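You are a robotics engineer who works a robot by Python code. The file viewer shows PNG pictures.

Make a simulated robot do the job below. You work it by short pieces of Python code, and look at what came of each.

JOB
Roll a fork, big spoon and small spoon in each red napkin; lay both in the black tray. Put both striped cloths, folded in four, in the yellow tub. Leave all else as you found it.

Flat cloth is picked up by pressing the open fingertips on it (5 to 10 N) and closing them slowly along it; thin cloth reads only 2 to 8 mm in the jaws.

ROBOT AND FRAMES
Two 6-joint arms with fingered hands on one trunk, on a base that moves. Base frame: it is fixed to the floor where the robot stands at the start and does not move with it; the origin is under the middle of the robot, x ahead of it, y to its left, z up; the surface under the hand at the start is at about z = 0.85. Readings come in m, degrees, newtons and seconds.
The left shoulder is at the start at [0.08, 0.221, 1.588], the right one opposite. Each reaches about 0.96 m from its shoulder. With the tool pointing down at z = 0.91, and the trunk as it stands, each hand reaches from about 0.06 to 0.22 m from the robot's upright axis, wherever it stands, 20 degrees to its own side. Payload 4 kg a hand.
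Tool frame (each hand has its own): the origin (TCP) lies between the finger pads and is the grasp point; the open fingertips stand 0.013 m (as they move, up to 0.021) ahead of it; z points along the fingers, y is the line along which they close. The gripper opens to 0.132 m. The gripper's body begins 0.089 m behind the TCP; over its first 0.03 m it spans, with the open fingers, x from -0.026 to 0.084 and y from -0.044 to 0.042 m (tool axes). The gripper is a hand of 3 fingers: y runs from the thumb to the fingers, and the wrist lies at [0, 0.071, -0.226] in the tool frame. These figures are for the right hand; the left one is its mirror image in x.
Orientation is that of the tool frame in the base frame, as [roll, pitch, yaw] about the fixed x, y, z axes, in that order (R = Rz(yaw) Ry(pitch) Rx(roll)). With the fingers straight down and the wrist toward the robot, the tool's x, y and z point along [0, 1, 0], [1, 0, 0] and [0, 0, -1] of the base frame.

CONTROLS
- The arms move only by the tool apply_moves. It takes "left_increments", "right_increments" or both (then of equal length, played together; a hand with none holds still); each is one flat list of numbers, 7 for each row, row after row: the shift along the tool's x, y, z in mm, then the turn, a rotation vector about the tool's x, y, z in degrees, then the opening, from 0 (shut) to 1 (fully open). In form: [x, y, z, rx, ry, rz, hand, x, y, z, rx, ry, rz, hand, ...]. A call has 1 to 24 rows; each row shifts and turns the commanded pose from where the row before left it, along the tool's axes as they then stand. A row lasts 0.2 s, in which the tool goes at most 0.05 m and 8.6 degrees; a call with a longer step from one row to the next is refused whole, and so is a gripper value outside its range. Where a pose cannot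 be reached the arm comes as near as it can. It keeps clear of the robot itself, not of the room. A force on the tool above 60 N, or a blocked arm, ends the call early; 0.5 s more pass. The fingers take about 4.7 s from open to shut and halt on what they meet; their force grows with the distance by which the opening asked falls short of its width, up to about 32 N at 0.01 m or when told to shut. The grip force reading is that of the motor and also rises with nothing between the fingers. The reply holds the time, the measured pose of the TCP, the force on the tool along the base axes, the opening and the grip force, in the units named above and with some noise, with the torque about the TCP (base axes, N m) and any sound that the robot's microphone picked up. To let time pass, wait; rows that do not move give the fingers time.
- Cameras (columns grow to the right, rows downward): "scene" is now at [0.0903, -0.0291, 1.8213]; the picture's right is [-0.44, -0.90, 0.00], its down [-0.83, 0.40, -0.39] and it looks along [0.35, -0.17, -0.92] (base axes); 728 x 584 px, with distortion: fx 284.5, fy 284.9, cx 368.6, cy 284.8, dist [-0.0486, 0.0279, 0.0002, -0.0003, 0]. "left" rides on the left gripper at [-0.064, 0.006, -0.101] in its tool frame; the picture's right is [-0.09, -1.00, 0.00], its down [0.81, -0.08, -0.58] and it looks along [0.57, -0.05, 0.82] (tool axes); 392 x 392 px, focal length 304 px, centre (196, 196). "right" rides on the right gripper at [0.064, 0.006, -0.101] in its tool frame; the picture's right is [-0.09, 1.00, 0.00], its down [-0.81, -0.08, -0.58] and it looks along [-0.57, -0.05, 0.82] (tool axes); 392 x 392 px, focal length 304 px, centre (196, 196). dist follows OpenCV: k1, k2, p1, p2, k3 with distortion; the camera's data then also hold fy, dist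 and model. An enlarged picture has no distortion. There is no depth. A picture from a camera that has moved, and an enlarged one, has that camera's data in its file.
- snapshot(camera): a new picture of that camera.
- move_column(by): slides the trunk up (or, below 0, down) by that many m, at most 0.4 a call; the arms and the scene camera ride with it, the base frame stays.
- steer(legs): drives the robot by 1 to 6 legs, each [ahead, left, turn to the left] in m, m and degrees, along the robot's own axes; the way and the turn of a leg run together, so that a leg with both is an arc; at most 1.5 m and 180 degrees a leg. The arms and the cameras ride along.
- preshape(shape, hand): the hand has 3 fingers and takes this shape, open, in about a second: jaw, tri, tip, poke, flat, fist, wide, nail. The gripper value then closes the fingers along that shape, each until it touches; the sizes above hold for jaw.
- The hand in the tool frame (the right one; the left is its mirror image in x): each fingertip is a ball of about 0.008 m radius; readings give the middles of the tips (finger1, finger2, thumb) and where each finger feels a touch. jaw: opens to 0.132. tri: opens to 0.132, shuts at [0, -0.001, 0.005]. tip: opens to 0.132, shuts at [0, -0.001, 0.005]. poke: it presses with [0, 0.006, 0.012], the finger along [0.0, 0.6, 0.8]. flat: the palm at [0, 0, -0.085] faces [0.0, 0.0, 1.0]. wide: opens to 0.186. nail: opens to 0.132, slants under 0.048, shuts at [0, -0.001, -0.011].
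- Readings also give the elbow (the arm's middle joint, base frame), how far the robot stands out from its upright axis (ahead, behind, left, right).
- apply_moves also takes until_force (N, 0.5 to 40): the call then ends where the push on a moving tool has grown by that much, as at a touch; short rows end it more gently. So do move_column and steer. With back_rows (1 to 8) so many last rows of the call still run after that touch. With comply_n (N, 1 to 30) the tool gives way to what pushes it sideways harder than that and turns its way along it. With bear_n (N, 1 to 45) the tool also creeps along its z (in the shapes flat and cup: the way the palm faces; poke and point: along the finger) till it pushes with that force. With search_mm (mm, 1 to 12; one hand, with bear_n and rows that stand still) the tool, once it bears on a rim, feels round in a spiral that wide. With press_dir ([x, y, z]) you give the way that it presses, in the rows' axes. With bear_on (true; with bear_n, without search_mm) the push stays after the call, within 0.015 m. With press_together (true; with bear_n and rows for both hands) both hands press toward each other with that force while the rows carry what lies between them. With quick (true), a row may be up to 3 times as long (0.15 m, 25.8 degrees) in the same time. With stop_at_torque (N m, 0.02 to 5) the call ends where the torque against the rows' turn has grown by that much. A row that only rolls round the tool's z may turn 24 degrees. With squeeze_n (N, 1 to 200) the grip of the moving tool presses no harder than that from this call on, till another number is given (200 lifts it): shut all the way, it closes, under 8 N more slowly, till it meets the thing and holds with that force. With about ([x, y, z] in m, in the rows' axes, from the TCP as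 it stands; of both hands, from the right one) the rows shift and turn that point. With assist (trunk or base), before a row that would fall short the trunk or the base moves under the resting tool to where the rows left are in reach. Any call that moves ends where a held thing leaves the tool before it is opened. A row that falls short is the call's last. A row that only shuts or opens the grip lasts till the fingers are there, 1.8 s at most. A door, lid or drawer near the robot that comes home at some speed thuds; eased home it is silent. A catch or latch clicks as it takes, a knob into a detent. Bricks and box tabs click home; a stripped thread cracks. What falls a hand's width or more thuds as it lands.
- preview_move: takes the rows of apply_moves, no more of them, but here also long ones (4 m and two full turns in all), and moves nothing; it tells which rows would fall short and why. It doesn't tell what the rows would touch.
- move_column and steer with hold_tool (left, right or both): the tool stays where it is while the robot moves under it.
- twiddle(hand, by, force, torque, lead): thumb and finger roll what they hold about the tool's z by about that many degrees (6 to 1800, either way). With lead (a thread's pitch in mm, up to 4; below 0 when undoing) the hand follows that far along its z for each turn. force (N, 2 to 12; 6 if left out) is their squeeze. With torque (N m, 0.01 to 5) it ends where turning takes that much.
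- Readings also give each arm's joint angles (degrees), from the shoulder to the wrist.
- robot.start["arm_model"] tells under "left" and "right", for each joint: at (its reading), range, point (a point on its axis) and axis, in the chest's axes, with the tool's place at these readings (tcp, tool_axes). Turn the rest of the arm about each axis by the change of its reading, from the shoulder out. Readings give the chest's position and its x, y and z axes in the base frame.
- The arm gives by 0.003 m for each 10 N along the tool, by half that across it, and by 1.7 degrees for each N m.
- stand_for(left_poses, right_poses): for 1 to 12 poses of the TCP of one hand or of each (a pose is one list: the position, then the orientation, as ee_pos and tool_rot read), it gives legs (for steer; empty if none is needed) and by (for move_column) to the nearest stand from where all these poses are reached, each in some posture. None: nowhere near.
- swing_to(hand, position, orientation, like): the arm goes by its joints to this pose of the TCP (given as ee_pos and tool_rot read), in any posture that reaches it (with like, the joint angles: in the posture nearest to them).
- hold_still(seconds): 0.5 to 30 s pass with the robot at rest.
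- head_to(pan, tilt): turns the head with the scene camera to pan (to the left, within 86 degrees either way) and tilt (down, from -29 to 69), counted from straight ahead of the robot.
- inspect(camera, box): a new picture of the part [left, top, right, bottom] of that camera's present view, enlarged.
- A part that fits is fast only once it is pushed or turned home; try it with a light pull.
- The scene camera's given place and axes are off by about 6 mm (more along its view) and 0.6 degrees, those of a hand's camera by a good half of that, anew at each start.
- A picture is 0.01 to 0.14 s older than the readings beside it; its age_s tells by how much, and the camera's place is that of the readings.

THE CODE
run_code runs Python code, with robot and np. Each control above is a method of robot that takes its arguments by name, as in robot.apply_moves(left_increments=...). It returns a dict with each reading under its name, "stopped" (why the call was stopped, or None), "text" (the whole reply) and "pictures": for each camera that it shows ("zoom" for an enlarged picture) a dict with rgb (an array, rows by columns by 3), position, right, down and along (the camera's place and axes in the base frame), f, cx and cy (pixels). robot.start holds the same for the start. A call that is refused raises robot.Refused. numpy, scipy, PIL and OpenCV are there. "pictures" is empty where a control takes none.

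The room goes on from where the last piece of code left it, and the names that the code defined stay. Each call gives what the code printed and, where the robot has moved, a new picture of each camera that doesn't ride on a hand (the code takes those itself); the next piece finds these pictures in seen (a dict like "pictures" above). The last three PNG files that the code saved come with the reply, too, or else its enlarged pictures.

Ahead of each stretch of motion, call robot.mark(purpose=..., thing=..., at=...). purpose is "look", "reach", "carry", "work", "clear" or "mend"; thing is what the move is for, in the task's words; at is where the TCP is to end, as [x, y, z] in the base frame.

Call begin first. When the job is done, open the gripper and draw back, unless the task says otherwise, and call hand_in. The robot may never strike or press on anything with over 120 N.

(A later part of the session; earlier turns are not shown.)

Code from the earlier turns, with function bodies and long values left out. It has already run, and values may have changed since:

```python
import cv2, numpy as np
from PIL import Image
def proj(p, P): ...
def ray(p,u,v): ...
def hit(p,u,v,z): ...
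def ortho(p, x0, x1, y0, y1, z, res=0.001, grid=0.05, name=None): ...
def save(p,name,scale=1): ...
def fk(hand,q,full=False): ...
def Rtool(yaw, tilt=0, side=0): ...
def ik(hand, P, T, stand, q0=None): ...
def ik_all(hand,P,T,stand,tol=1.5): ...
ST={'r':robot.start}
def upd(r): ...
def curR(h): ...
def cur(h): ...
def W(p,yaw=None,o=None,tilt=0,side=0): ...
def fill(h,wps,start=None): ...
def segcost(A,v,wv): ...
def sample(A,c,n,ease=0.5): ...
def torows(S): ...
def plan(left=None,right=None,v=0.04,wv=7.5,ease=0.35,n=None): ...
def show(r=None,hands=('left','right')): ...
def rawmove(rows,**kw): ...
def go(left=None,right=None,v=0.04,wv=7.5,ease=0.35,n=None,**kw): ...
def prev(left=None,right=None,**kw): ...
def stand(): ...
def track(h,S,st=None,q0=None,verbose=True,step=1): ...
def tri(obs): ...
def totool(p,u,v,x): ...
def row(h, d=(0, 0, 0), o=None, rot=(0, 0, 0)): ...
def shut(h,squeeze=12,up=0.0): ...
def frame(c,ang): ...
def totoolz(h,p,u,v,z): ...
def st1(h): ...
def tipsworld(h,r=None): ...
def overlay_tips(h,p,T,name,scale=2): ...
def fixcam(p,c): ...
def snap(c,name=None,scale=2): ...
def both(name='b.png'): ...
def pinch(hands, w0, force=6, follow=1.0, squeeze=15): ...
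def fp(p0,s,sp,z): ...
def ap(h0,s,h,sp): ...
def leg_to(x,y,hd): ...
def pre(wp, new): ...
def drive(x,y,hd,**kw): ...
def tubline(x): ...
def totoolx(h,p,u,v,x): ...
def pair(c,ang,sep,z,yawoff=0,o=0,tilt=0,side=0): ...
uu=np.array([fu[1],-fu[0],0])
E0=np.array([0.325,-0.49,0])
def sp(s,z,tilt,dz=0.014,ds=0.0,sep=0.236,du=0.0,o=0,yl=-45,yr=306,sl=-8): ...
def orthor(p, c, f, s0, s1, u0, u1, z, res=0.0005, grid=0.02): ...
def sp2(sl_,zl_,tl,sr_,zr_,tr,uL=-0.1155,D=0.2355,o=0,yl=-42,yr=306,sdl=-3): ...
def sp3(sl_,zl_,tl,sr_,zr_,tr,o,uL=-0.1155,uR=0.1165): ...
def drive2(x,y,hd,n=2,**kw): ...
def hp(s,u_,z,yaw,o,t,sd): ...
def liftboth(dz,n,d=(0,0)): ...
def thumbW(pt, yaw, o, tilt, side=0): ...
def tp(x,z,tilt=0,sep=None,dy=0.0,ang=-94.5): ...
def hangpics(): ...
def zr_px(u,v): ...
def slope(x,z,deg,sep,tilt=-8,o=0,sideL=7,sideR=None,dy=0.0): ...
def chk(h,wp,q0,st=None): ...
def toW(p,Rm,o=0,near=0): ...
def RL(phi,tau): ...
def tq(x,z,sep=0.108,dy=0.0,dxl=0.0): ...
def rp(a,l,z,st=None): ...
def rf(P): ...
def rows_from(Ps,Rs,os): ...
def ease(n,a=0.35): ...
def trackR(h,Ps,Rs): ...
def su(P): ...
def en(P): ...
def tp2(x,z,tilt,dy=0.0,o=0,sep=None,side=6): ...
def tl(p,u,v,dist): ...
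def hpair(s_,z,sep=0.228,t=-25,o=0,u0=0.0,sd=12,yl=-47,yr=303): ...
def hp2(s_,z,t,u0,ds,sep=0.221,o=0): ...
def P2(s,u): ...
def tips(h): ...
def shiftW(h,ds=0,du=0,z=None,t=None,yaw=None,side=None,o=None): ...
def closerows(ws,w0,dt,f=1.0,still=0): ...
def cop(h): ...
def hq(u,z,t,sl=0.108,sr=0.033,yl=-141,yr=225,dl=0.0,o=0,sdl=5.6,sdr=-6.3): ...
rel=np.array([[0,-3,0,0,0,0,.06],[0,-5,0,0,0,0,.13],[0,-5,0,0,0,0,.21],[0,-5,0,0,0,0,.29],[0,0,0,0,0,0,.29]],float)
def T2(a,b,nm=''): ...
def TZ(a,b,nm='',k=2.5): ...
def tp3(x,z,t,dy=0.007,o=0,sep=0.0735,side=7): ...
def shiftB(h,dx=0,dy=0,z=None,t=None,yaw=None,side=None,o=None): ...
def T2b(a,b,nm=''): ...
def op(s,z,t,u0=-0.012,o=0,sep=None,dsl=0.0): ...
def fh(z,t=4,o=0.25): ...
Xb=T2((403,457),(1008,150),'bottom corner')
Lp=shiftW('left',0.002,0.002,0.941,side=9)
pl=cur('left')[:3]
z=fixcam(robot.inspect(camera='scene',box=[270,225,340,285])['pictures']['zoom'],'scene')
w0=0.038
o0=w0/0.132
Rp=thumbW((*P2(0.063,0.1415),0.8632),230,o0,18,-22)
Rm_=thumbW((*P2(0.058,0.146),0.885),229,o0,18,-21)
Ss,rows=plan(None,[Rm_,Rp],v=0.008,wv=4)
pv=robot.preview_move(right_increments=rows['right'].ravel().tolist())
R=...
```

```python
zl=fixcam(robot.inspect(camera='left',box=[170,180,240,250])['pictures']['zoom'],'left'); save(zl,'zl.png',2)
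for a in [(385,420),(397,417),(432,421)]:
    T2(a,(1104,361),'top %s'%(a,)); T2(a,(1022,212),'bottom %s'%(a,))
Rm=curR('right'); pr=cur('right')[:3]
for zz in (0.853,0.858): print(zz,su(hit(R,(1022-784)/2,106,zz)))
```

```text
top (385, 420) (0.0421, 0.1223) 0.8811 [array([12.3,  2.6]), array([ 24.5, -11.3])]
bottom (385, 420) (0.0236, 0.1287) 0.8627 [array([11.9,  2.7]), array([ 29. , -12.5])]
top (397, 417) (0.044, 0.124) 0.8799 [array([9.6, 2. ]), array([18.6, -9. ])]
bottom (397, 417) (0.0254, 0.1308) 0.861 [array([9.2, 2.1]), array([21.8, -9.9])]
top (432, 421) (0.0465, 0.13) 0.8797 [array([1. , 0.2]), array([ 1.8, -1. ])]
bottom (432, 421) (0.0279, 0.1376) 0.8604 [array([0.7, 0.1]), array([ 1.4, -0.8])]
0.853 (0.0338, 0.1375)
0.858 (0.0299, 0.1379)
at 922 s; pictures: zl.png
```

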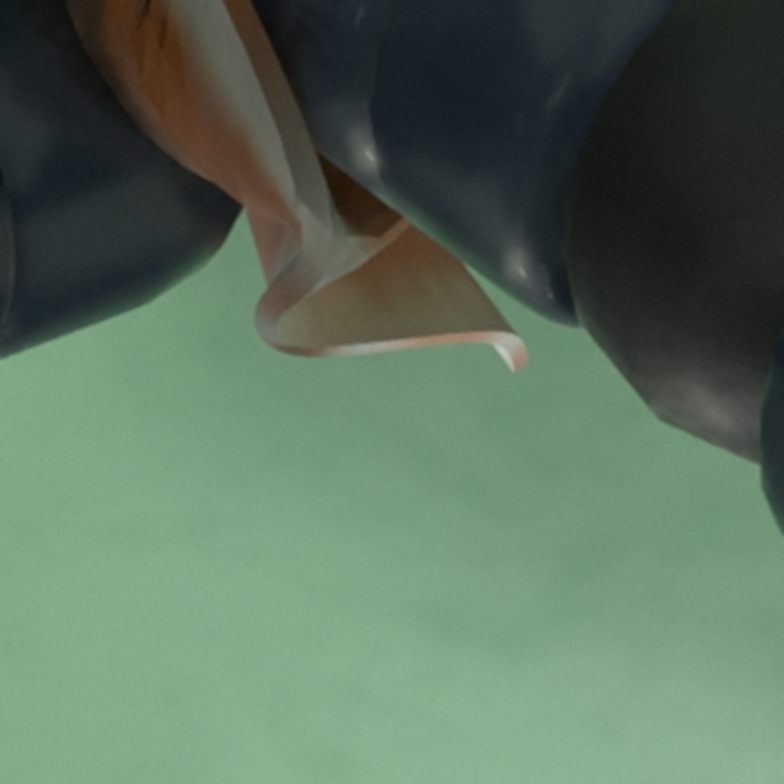

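```python
robot.mark(purpose='work',thing='orange striped cloth',at=[float(x) for x in (*P2(0.056,0.105),0.88)])
rows=closerows([0.033,0.028,0.023,0.018],0.038,[0]*4,f=1.0)+[[0,0,0,0,0,0,0.018/0.132]]
r=rawmove({'right':np.array(rows,float)},squeeze_n=15); st1('right')
L,R=both('b0.png')
```

```text
[0.4379, -0.5334, 0.8782] w 0.0143 g 3.6 F [-1.0, 0.4, -1.1] touch None tips [[0.0117, 0.0101, 0.0027], [-0.0114, 0.012, 0.0034], [-0.0005, -0.0079, 0.0001]]
at 924 s; pictures: scene, b0.png
```

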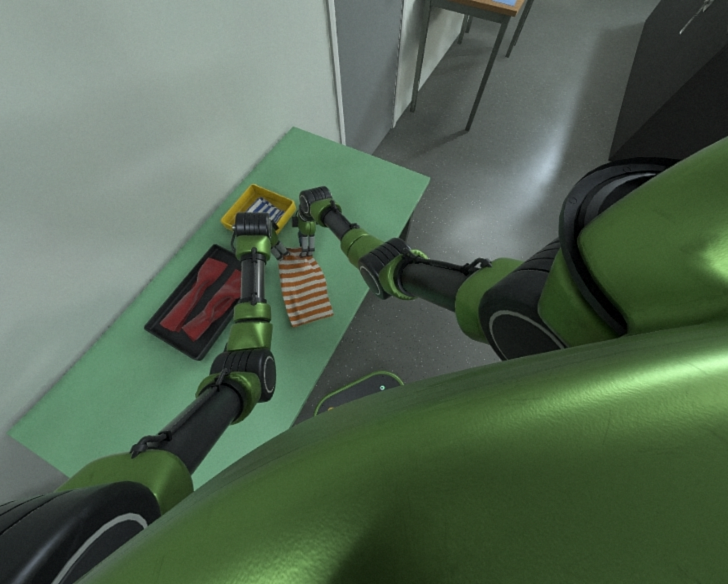

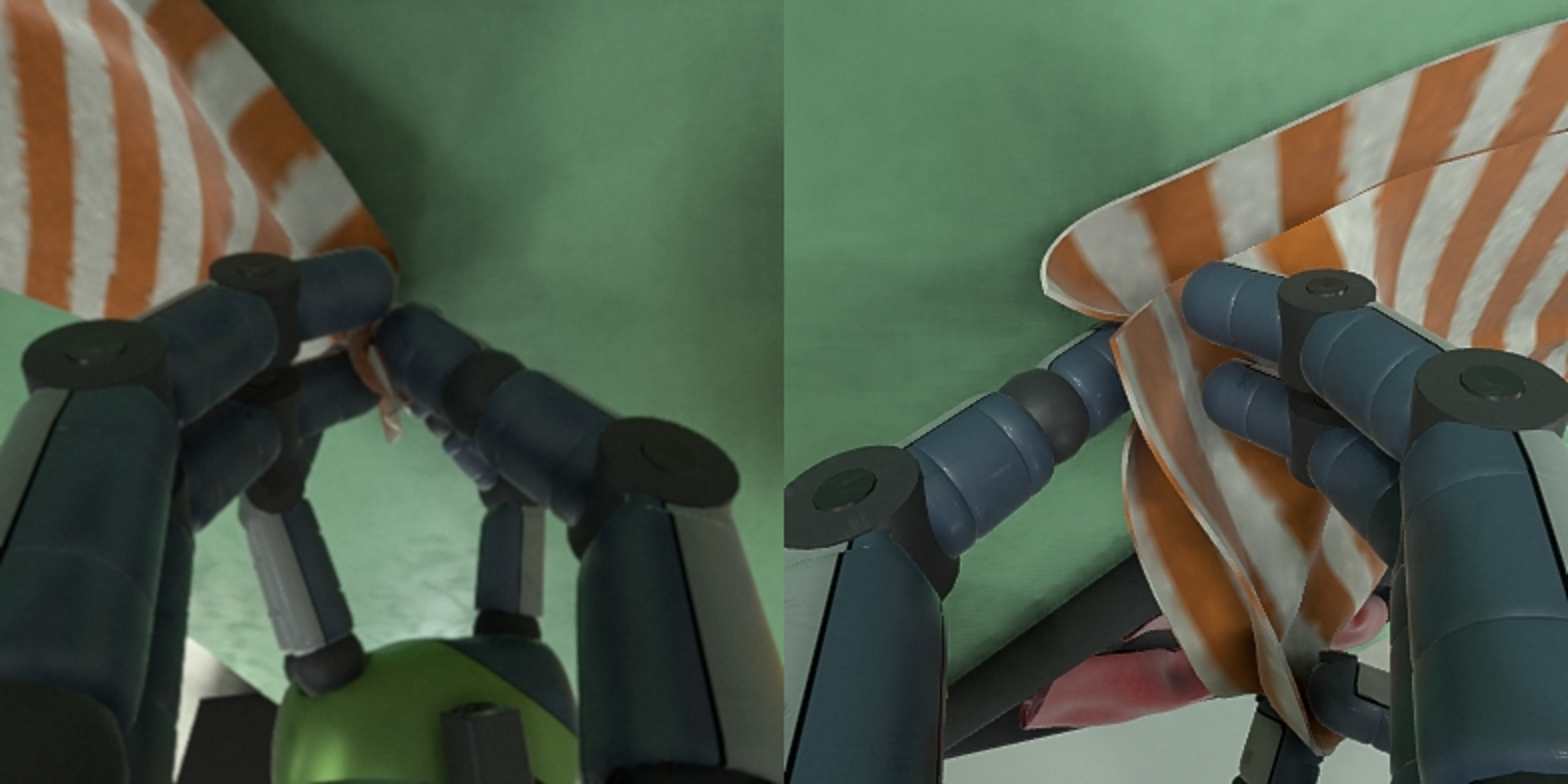

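```python
rows=closerows([0.013,0.008,0.003,0.0],0.018,[0]*4,f=0.6)+[[0]*7]*2
r=rawmove({'right':np.array(rows,float)},squeeze_n=15); st1('right'); print(su(cur('right')[:3]),cur('right'),su(cur('left')[:3]),np.linalg.norm(cur('left')[:3]-cur('right')[:3]))
L,R=both('b0.png')
```

```text
[0.4341, -0.5301, 0.8799] w 0.0047 g 14.9 F [-0.8, 0.4, -0.5] touch None tips [[0.0121, 0.0079, 0.0036], [-0.0119, 0.0086, 0.0032], [0.0, -0.0043, 0.0014]]
(0.0553, 0.1022) [  0.4341  -0.5301   0.8799 229.7565  18.0097 -21.8196   0.    ] (0.1201, 0.0894) 0.09018991074394077
at 926 s; pictures: scene, b0.png
```

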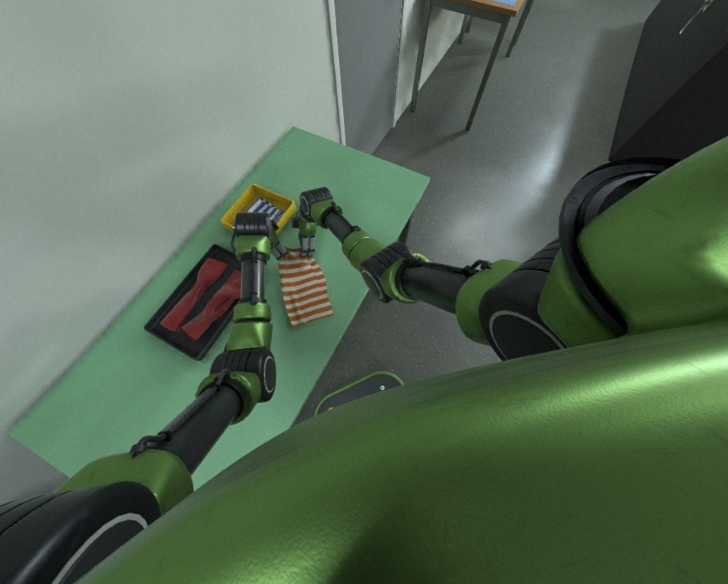

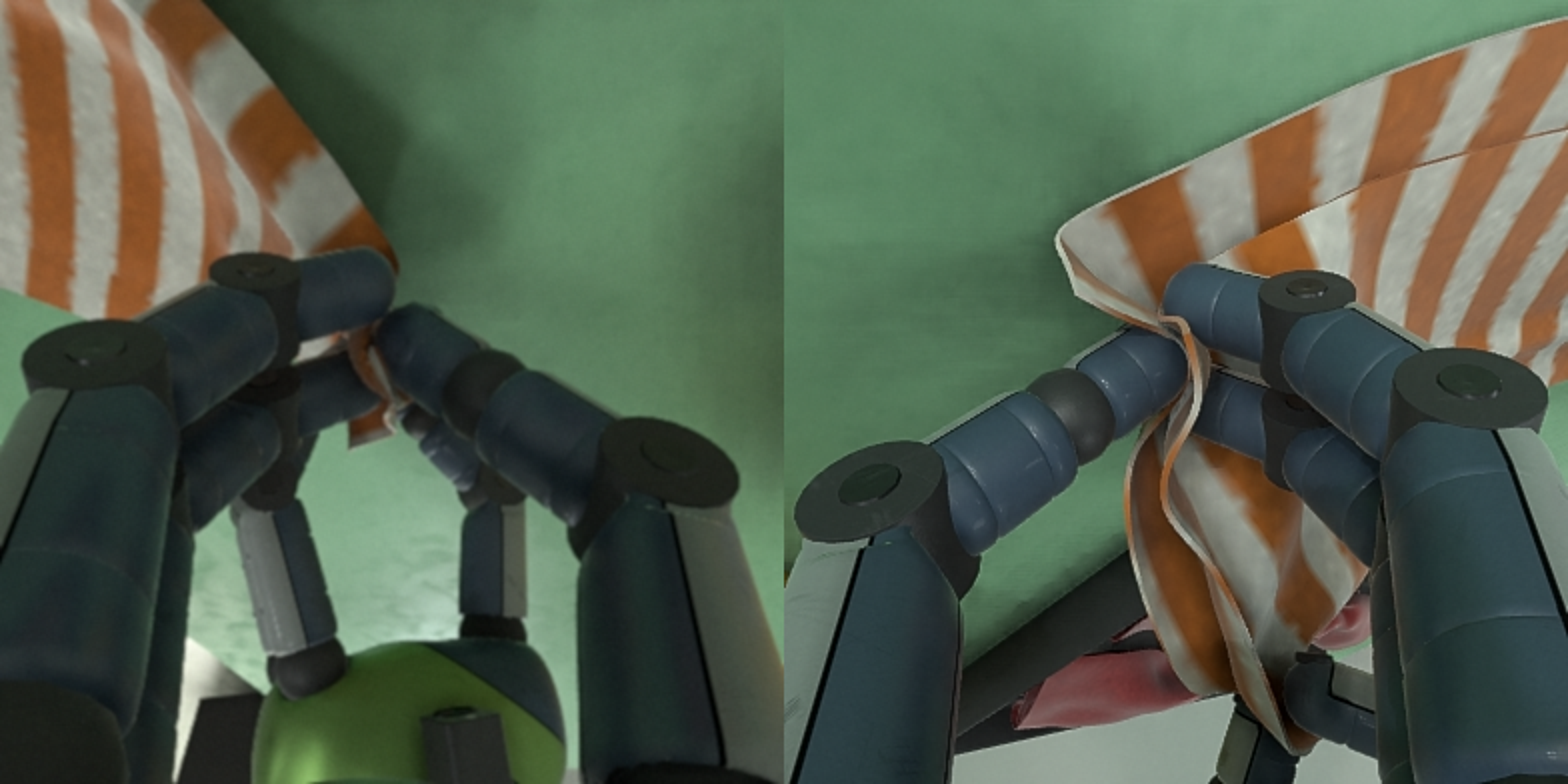

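```python
z=fixcam(robot.inspect(camera='scene',box=[255,235,355,335])['pictures']['zoom'],'scene')
Image.fromarray(orthor(z,E0,uu,-0.2,0.18,-0.2,0.06,0.854,res=0.0004)).save('o.png')
```

```text
at 926 s; pictures: o.png
```

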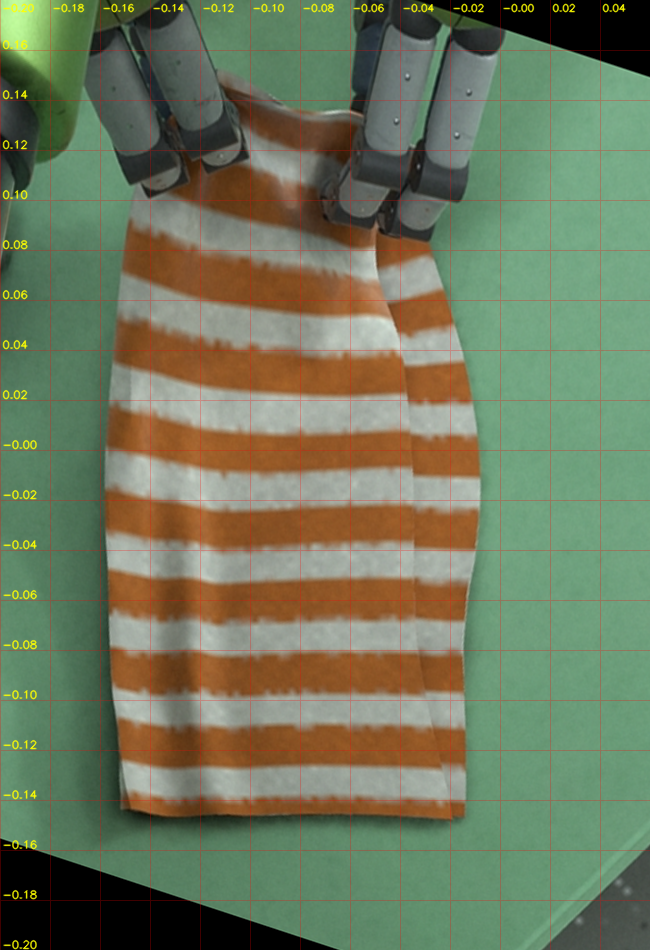

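```python
robot.mark(purpose='work',thing='orange striped cloth',at=[float(x) for x in (*P2(0.093,-0.111),0.882)])
wl=[hp(0.127,0.062,0.953,-128,0,0,8.5),hp(0.134,0.006,0.962,-136,0,-8,8),hp(0.136,-0.046,0.948,-142,0,-16,7)]
wr=[hp(0.046,0.068,0.925,228,0,10,-16),hp(0.047,0.003,0.958,225,0,-4,-11),hp(0.049,-0.050,0.947,223,0,-15,-9)]
Ss,rows=plan(wl,wr,v=0.02,wv=5)
print(len(rows['left']),[round(track(h,Ss[h],verbose=False)[0],2) for h in Ss],np.round(np.linalg.norm(Ss['left'][:,:3]-Ss['right'][:,:3],axis=1),4))
pv=robot.preview_move(left_increments=rows['left'].ravel().tolist(),right_increments=rows['right'].ravel().tolist()); print(pv['text'][:200])
if pv['text'].startswith('every row'):
    r=rawmove(rows); show()
    L,R=both('b.png')
    a=orthor(L,E0,uu,-0.17,0.06,-0.18,0.02,0.856,res=0.00028,grid=0.01); b=orthor(R,E0,uu,-0.17,0.06,-0.18,0.02,0.856,res=0.00028,grid=0.01)
    Image.fromarray(np.hstack([a,b])).save('o.png')
```

```text
10 [np.float64(0.0), np.float64(0.0)] [0.0902 0.0878 0.086  0.0854 0.0864 0.0866 0.0867 0.0875 0.0877 0.0875 0.0871]
every row is in reach
left fingertips at the last pose, as now bent (base frame): [[0.402, -0.355, 0.941], [0.382, -0.369, 0.944], [0.399, -0.371, 0.948]]
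right fingertips at the last pose, as now ben
t 929.1 stopped: None | base [-0.0238, -0.0867, -41.0] chest z 1.4998
  left [ 0.3961 -0.3658  0.948 ] [-141.8  -16.     7. ] w 0.0043 g 14.8 F [-0.1, -0.4, 1.3] q [-20.1, -10.0, 0.0, 109.7, -3.3, -43.4, -168.0]
  right [ 0.3284 -0.4208  0.9487] [223.2 -14.9  -9. ] w 0.004 g 15.0 F [-0.8, 0.1, 0.5] q [-32.3, -8.6, 0.0, 108.7, -31.1, -52.8, -131.4]
at 929 s; pictures: scene, b.png, o.png
```

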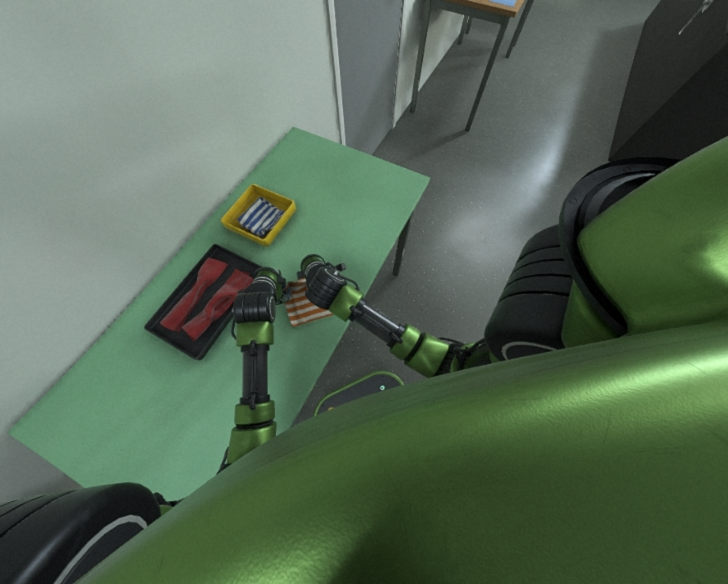

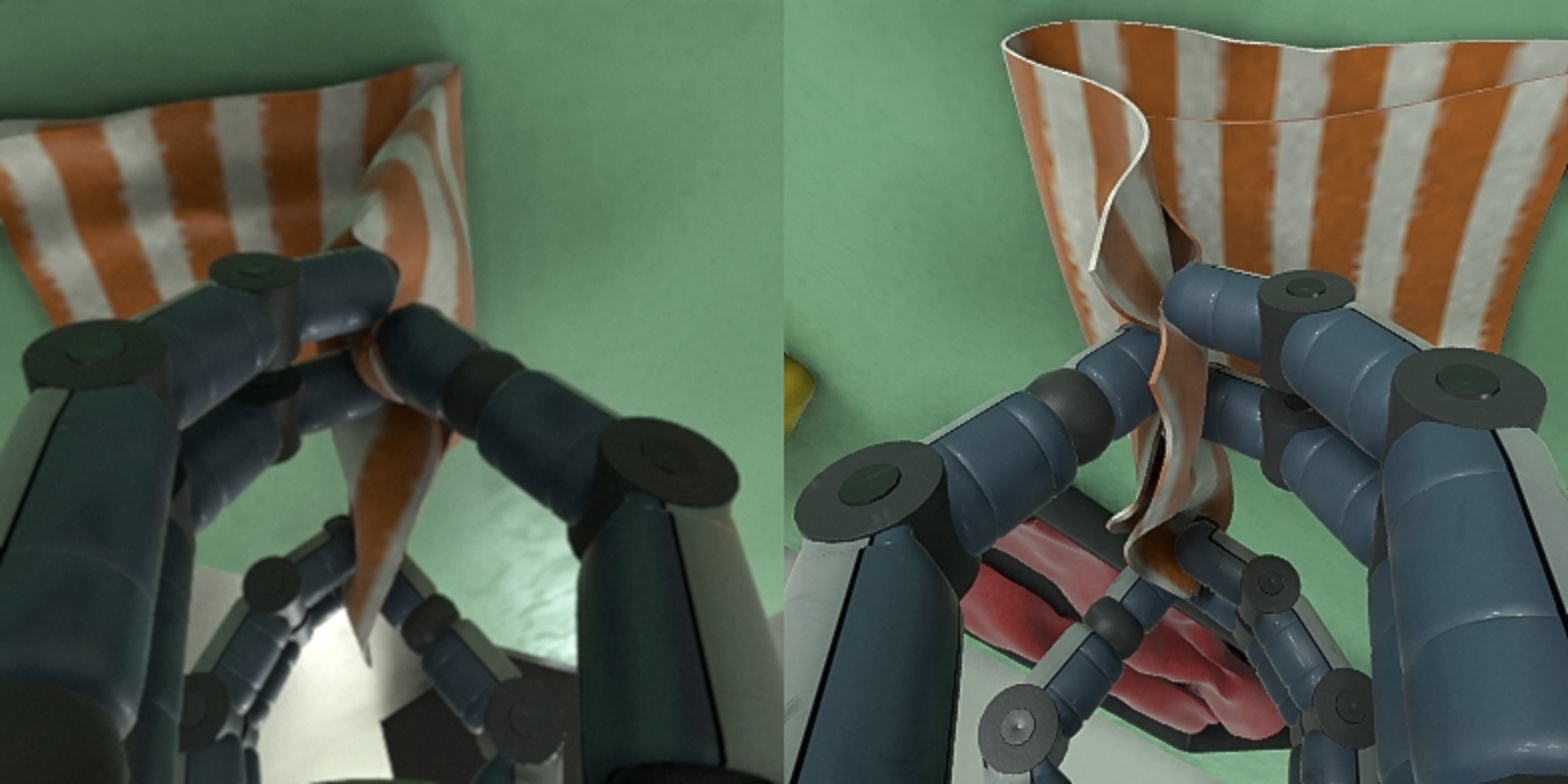

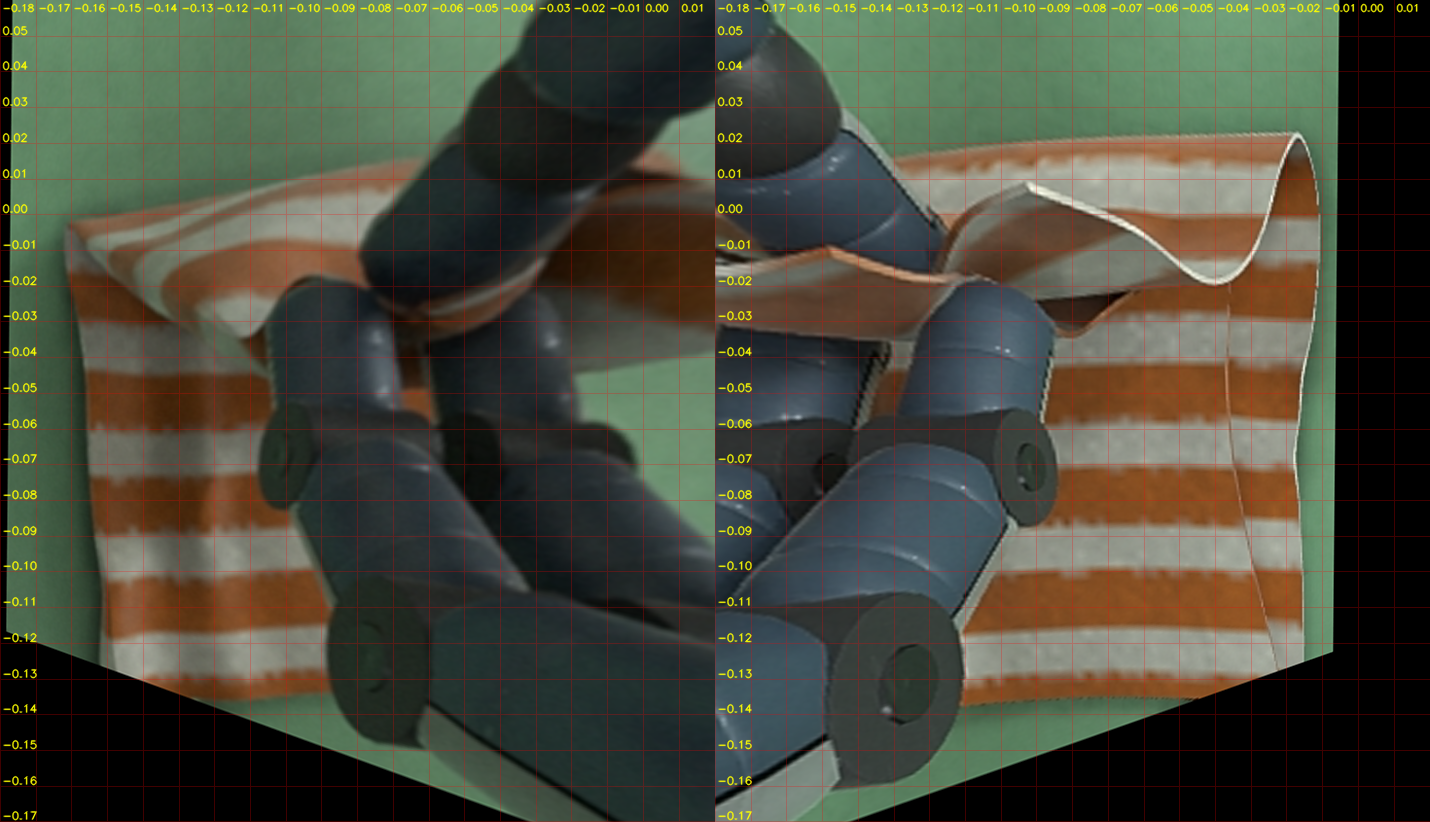

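```python
wl=[hp(0.1355,-0.086,0.916,-145,0,-23,7),hp(0.135,-0.108,0.883,-147,0,-28,7)]
wr=[hp(0.0485,-0.091,0.915,222,0,-23,-8.5),hp(0.048,-0.113,0.882,221,0,-28,-8)]
Ss,rows=plan(wl,wr,v=0.018,wv=5)
print(len(rows['left']),[round(track(h,Ss[h],verbose=False)[0],2) for h in Ss])
pv=robot.preview_move(left_increments=rows['left'].ravel().tolist(),right_increments=rows['right'].ravel().tolist()); print(pv['text'][:200])
if pv['text'].startswith('every row'):
    r=rawmove(rows); show()
    L,R=both('b.png')
    z=fixcam(robot.inspect(camera='scene',box=[270,262,340,332])['pictures']['zoom'],'scene'); save(z,'z.png',1.5)
```

```text
6 [np.float64(2.57), np.float64(0.0)]
every row is in reach
left fingertips at the last pose, as now bent (base frame): [[0.362, -0.311, 0.875], [0.341, -0.322, 0.877], [0.358, -0.325, 0.884]]
right fingertips at the last pose, as now ben
t 931.6 stopped: None | base [-0.0238, -0.0867, -41.0] chest z 1.4998
  left [ 0.3542 -0.3202  0.8825] [-146.8  -28.2    7. ] w 0.0043 g 14.8 F [-0.4, 0.1, 0.9] q [-21.6, -23.1, 0.0, 103.7, 0.2, -12.0, -173.6]
  right [ 0.2865 -0.3724  0.8815] [221.1 -28.1  -8.1] w 0.004 g 15.2 F [-0.9, -0.7, 1.2] q [-49.2, -17.0, 0.0, 99.0, -68.7, -50.5, -89.9]
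at 932 s; pictures: scene, b.png, z.png
```

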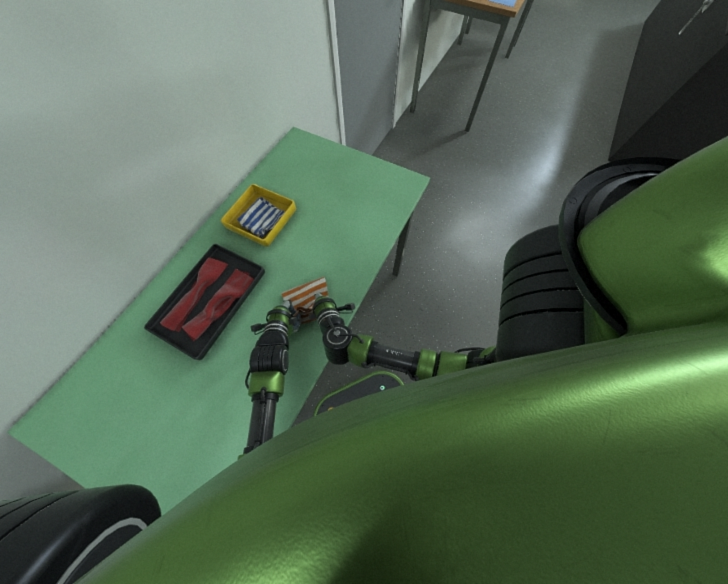

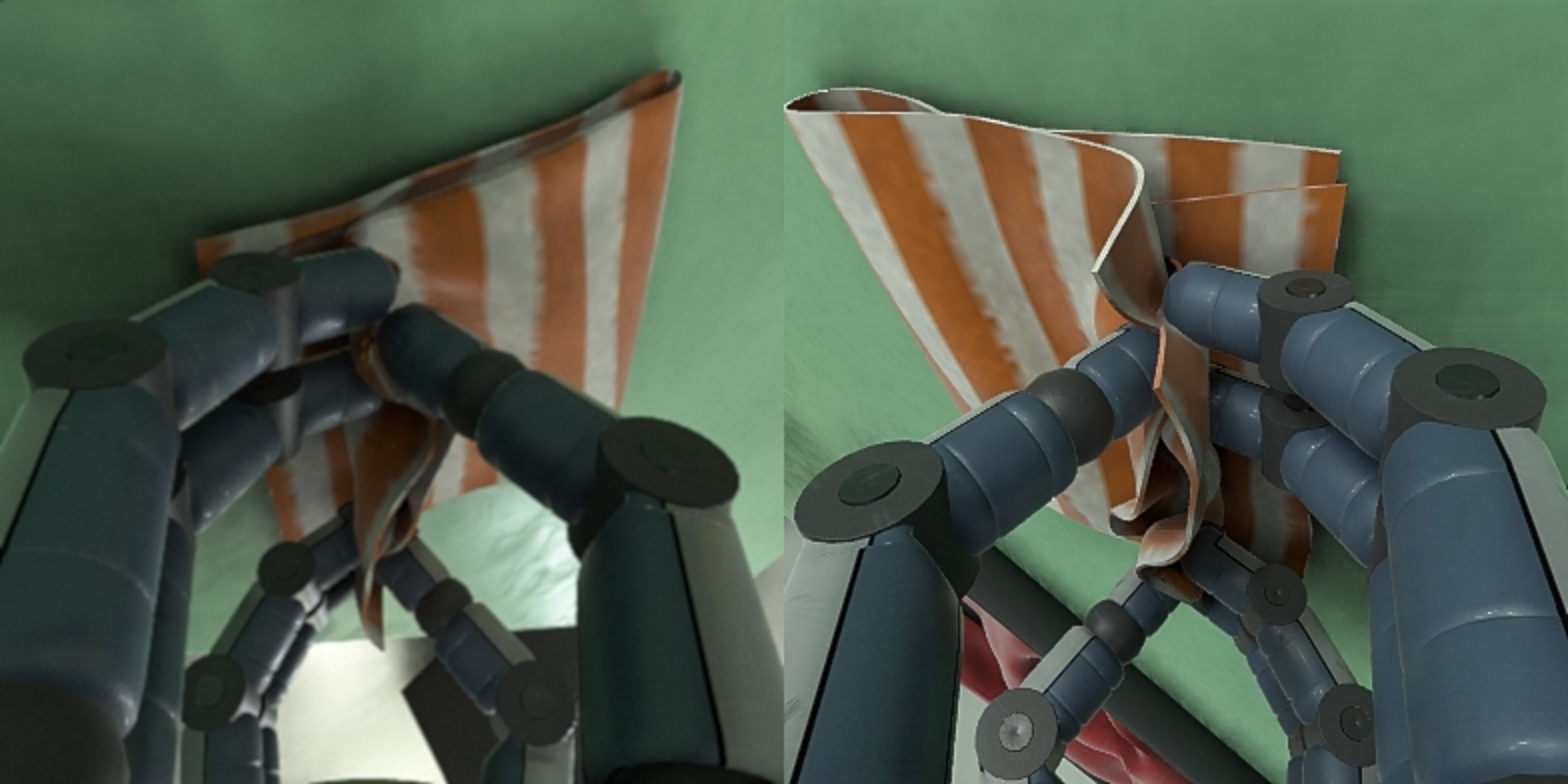

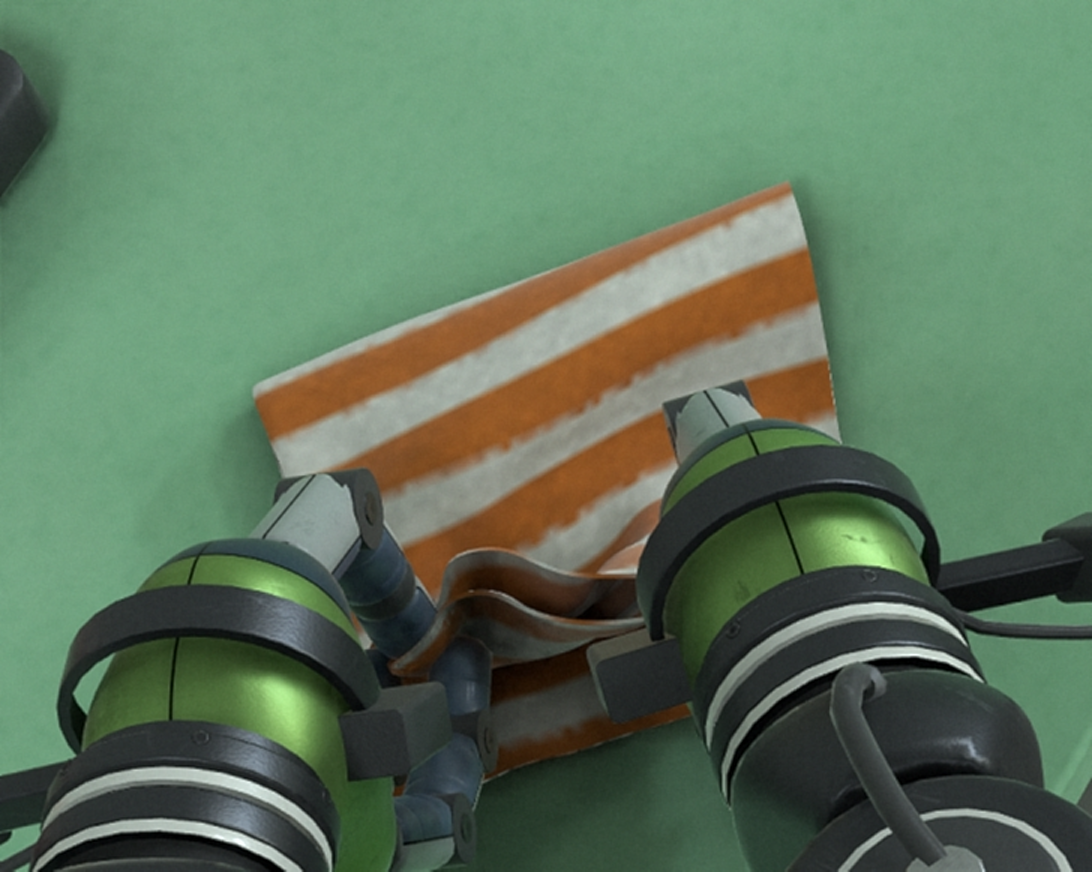

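```python
Image.fromarray(orthor(z,E0,uu,-0.17,0.05,-0.19,0.03,0.862,res=0.0003,grid=0.01)).save('o2.png')
a=orthor(L,E0,uu,-0.17,0.06,-0.18,0.02,0.86,res=0.00028,grid=0.01); b=orthor(R,E0,uu,-0.17,0.06,-0.18,0.02,0.86,res=0.00028,grid=0.01)
Image.fromarray(np.hstack([a,b])).save('o.png')
```

```text
at 932 s; pictures: o2.png, o.png
```

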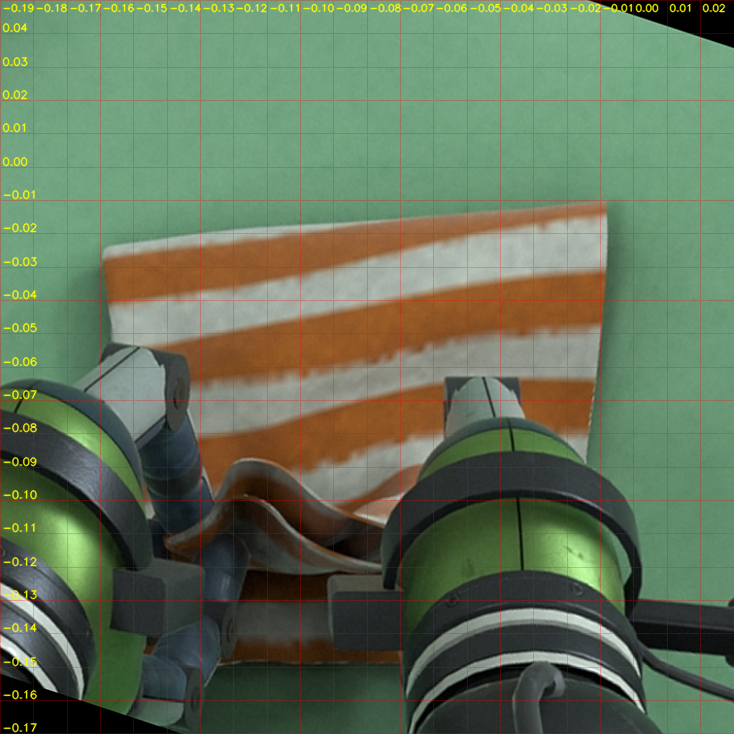

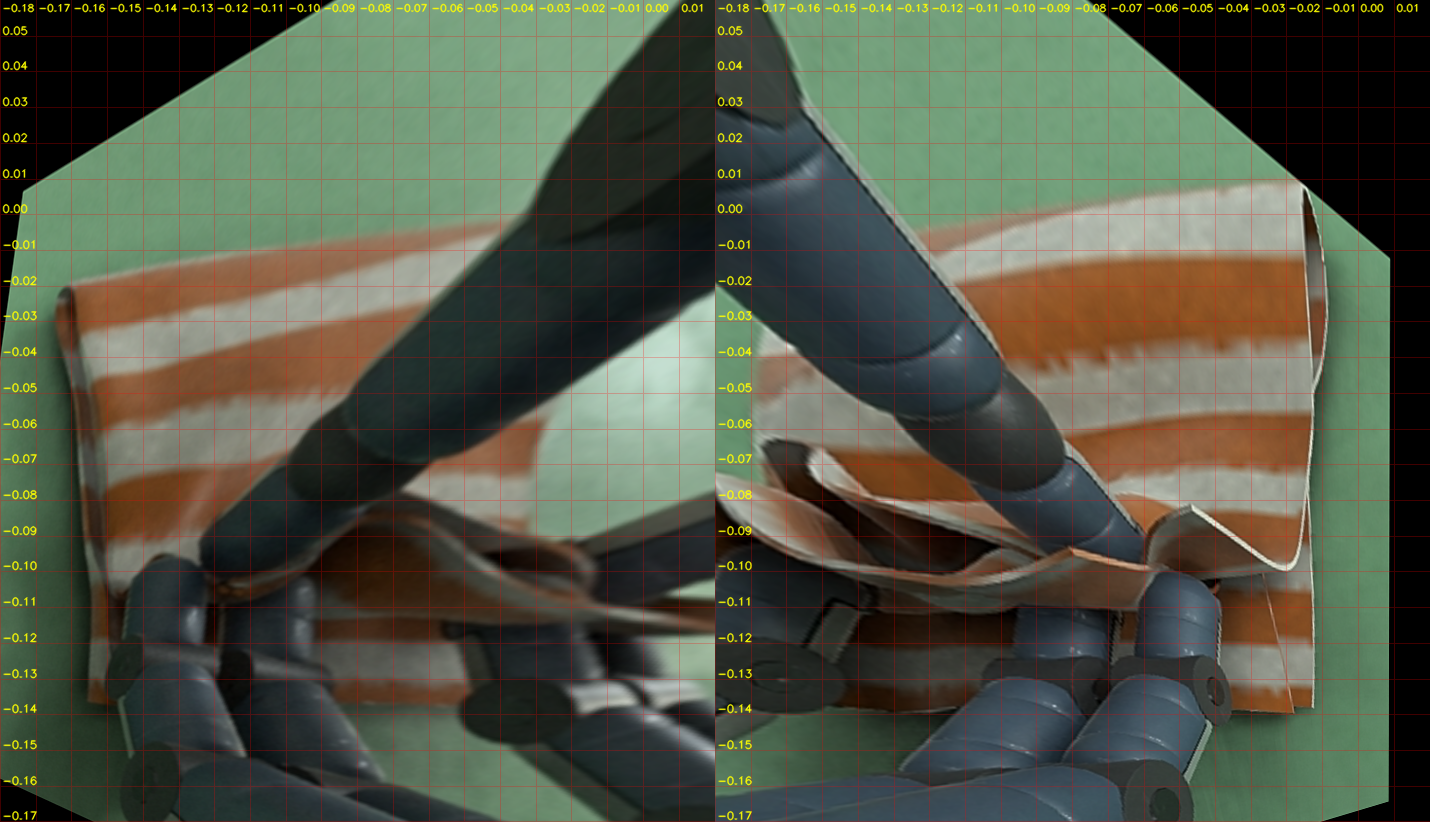

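```python
robot.mark(purpose='clear',thing='orange striped cloth',at=[float(x) for x in (*P2(0.093,-0.12),0.93)])
rl=np.array([row('left',uu*0.005,rot=(0,0,-2)),row('left',uu*0.005,rot=(0,0,-2))]+list(rel[:4])); rr=np.array([row('right'),row('right')]+list(rel[:4]))
r=rawmove({'left':rl,'right':rr})
L,R=both('b0.png')
r=go([shiftW('left',0,-0.024,0.896,yaw=-141),shiftW('left',0,-0.024,0.93,t=-20,yaw=-139)],[shiftW('right',0,-0.022,0.897),shiftW('right',0,-0.022,0.93,t=-20)],v=0.015); show()
L,R=both('b.png')
z=fixcam(robot.inspect(camera='scene',box=[270,262,340,332])['pictures']['zoom'],'scene'); save(z,'z.png',1.5)
```

```text
t 936.3 stopped: None | base [-0.0238, -0.0867, -41.0] chest z 1.4998
  left [ 0.3548 -0.322   0.9293] [-139.1  -20.     8.9] w 0.0381 g 0.0 F [0.0, 0.4, 0.2] q [-23.9, -21.1, 0.0, 113.8, -12.5, -33.0, -155.9]
  right [ 0.2825 -0.369   0.9299] [221.  -20.1  -8.1] w 0.0375 g 0.0 F [-1.2, -0.1, 0.5] q [-45.7, -17.0, 0.0, 110.9, -50.2, -55.7, -109.8]
at 936 s; pictures: scene, b0.png, b.png, z.png
```

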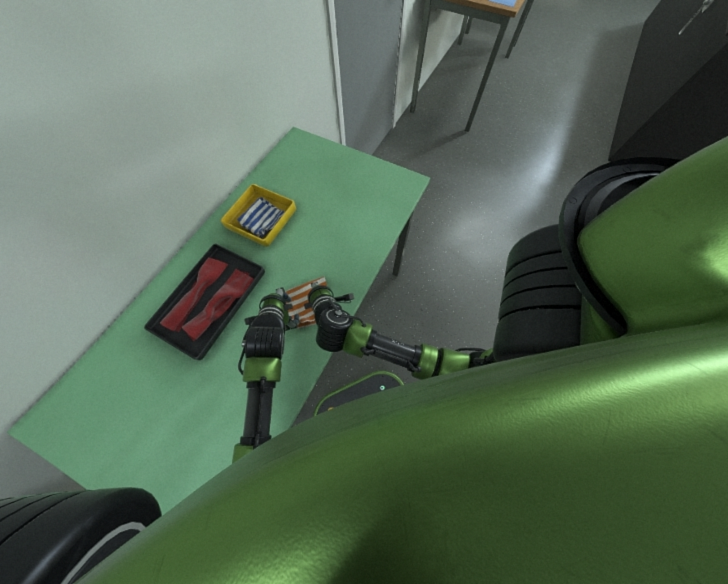

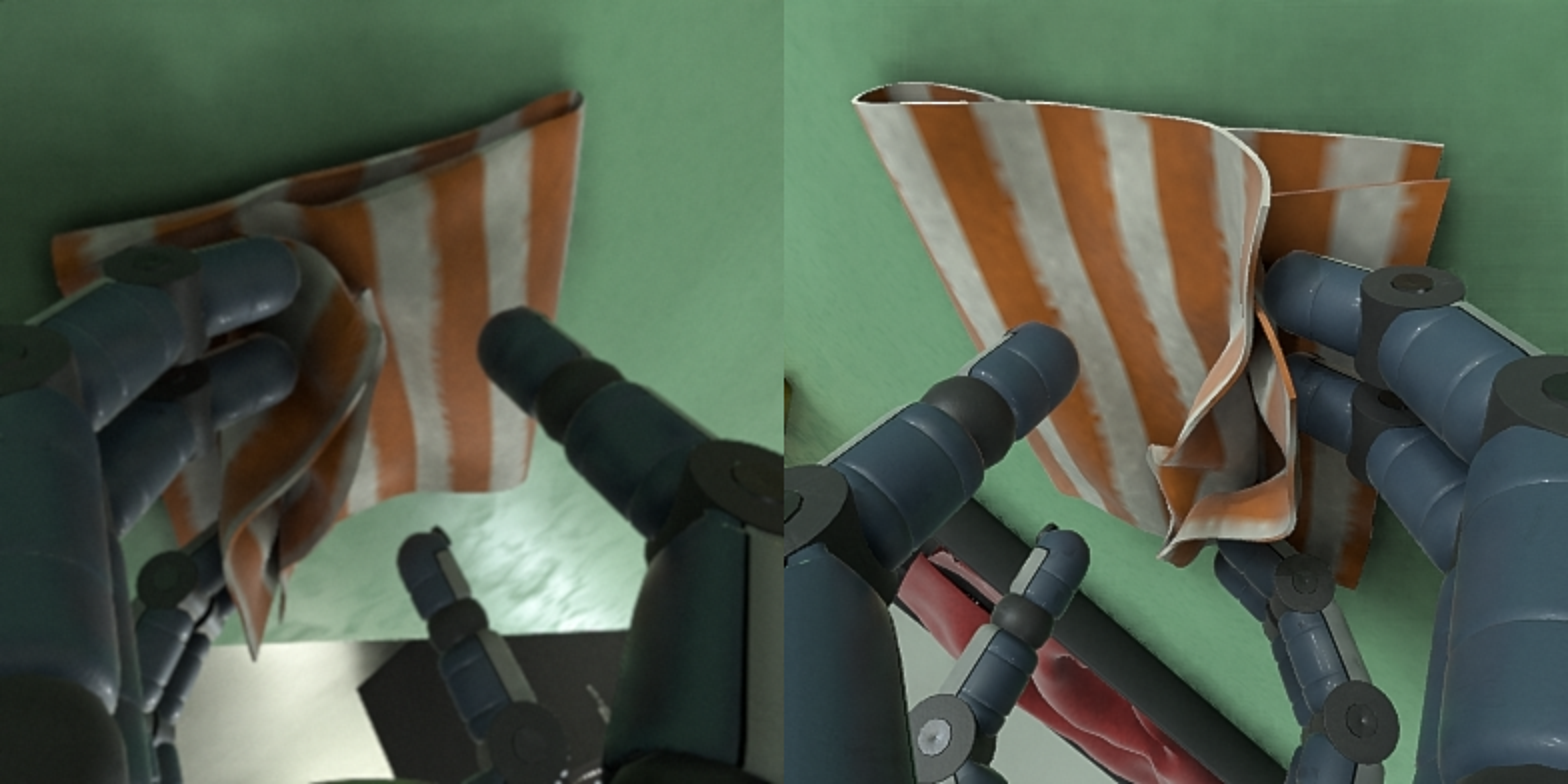

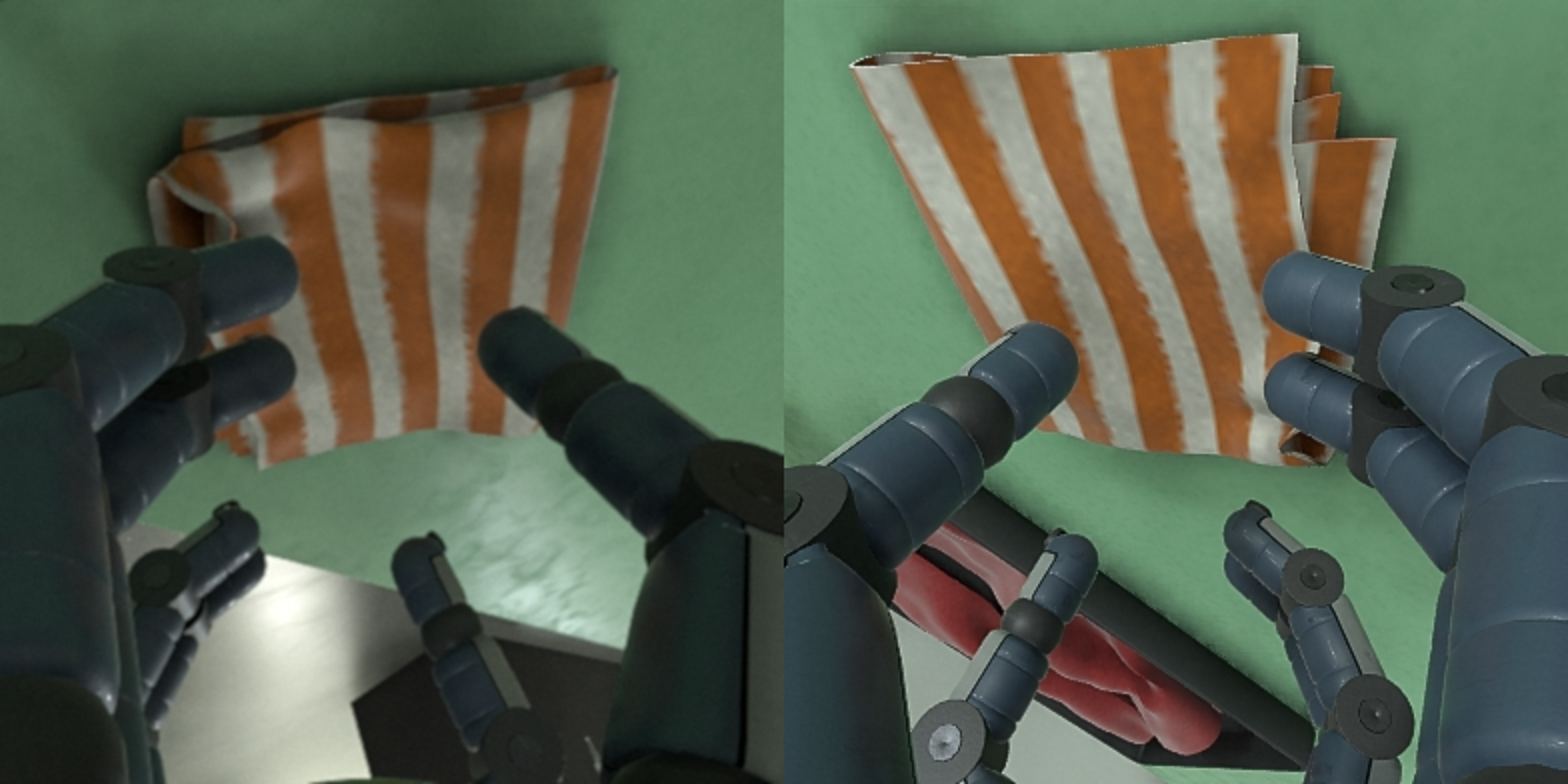

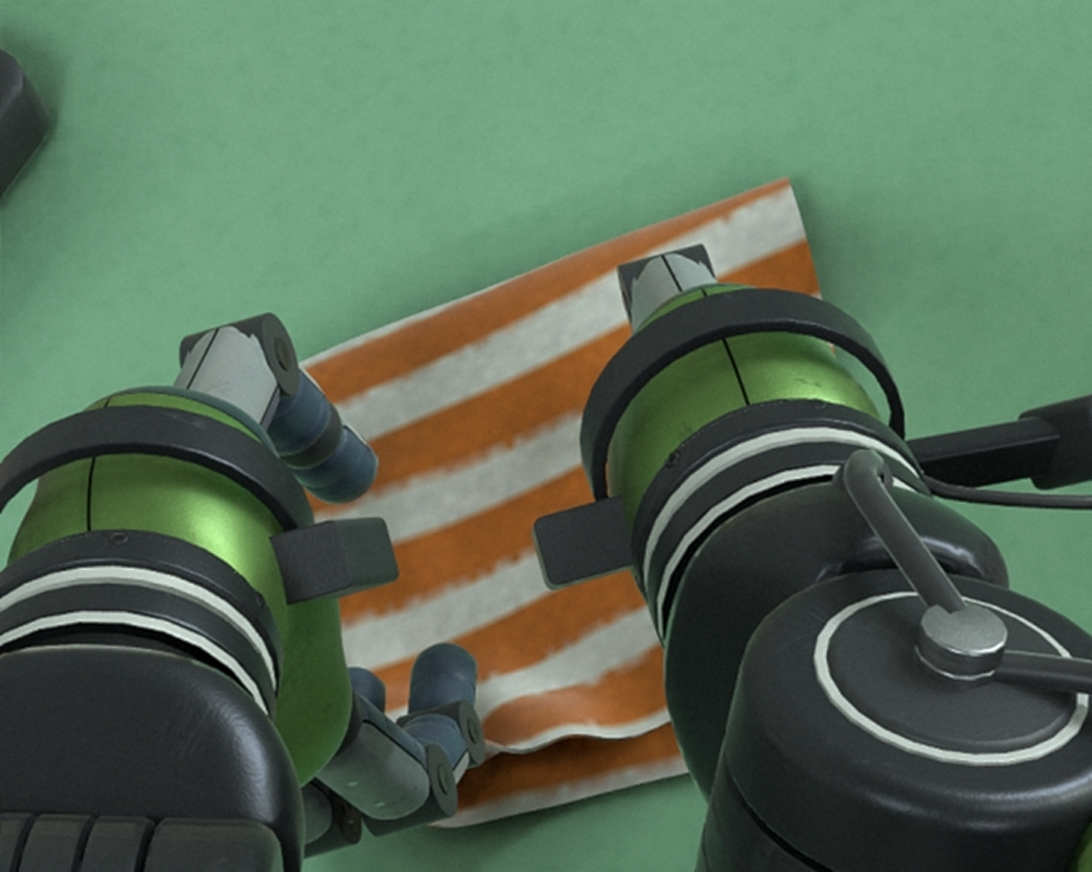

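```python
print([su(hit(R,(u-784)/2,v/2,zz)) for u,v,zz in [(1297,35,0.86),(1333,67,0.852),(1340,93,0.854),(1396,138,0.856)]])
robot.mark(purpose='reach',thing='orange striped cloth',at=[float(x) for x in (*P2(0.094,-0.025),0.865)])
wl=[hp(0.135,-0.07,0.928,-136,0.28,-6,7),hp(0.134,-0.028,0.905,-134,0.27,4,7)]
wr=[hp(0.052,-0.065,0.928,224,0.28,-6,-7),hp(0.056,-0.020,0.905,227,0.27,4,-7)]
r=go(wl,wr,v=0.03); show()
L,R=both('b.png')
z=fixcam(robot.inspect(camera='scene',box=[270,262,340,332])['pictures']['zoom'],'scene'); save(z,'z.png',1.5)
a=orthor(L,E0,uu,-0.10,0.03,-0.18,0.01,0.866,res=0.00025,grid=0.01); b=orthor(R,E0,uu,-0.10,0.03,-0.18,0.01,0.866,res=0.00025,grid=0.01)
Image.fromarray(np.hstack([a,b])).save('o.png')
```

```text
[(0.0077, -0.1287), (0.0166, -0.1361), (0.0217, -0.1384), (0.0313, -0.1528)]
t 937.7 stopped: None | base [-0.0238, -0.0867, -41.0] chest z 1.4998
  left [ 0.4067 -0.38    0.9055] [-134.1    4.     7.5] w 0.0366 g 0.1 F [0.6, -0.4, 0.7] q [-19.0, 3.3, 0.0, 94.1, -4.3, -60.9, -160.4]
  right [ 0.3532 -0.4381  0.9045] [226.9   4.2  -7.3] w 0.036 g 0.1 F [-1.0, 0.7, 0.0] q [-24.5, 5.1, 0.0, 92.0, -11.5, -62.3, -148.2]
at 938 s; pictures: scene, b.png, z.png, o.png
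```

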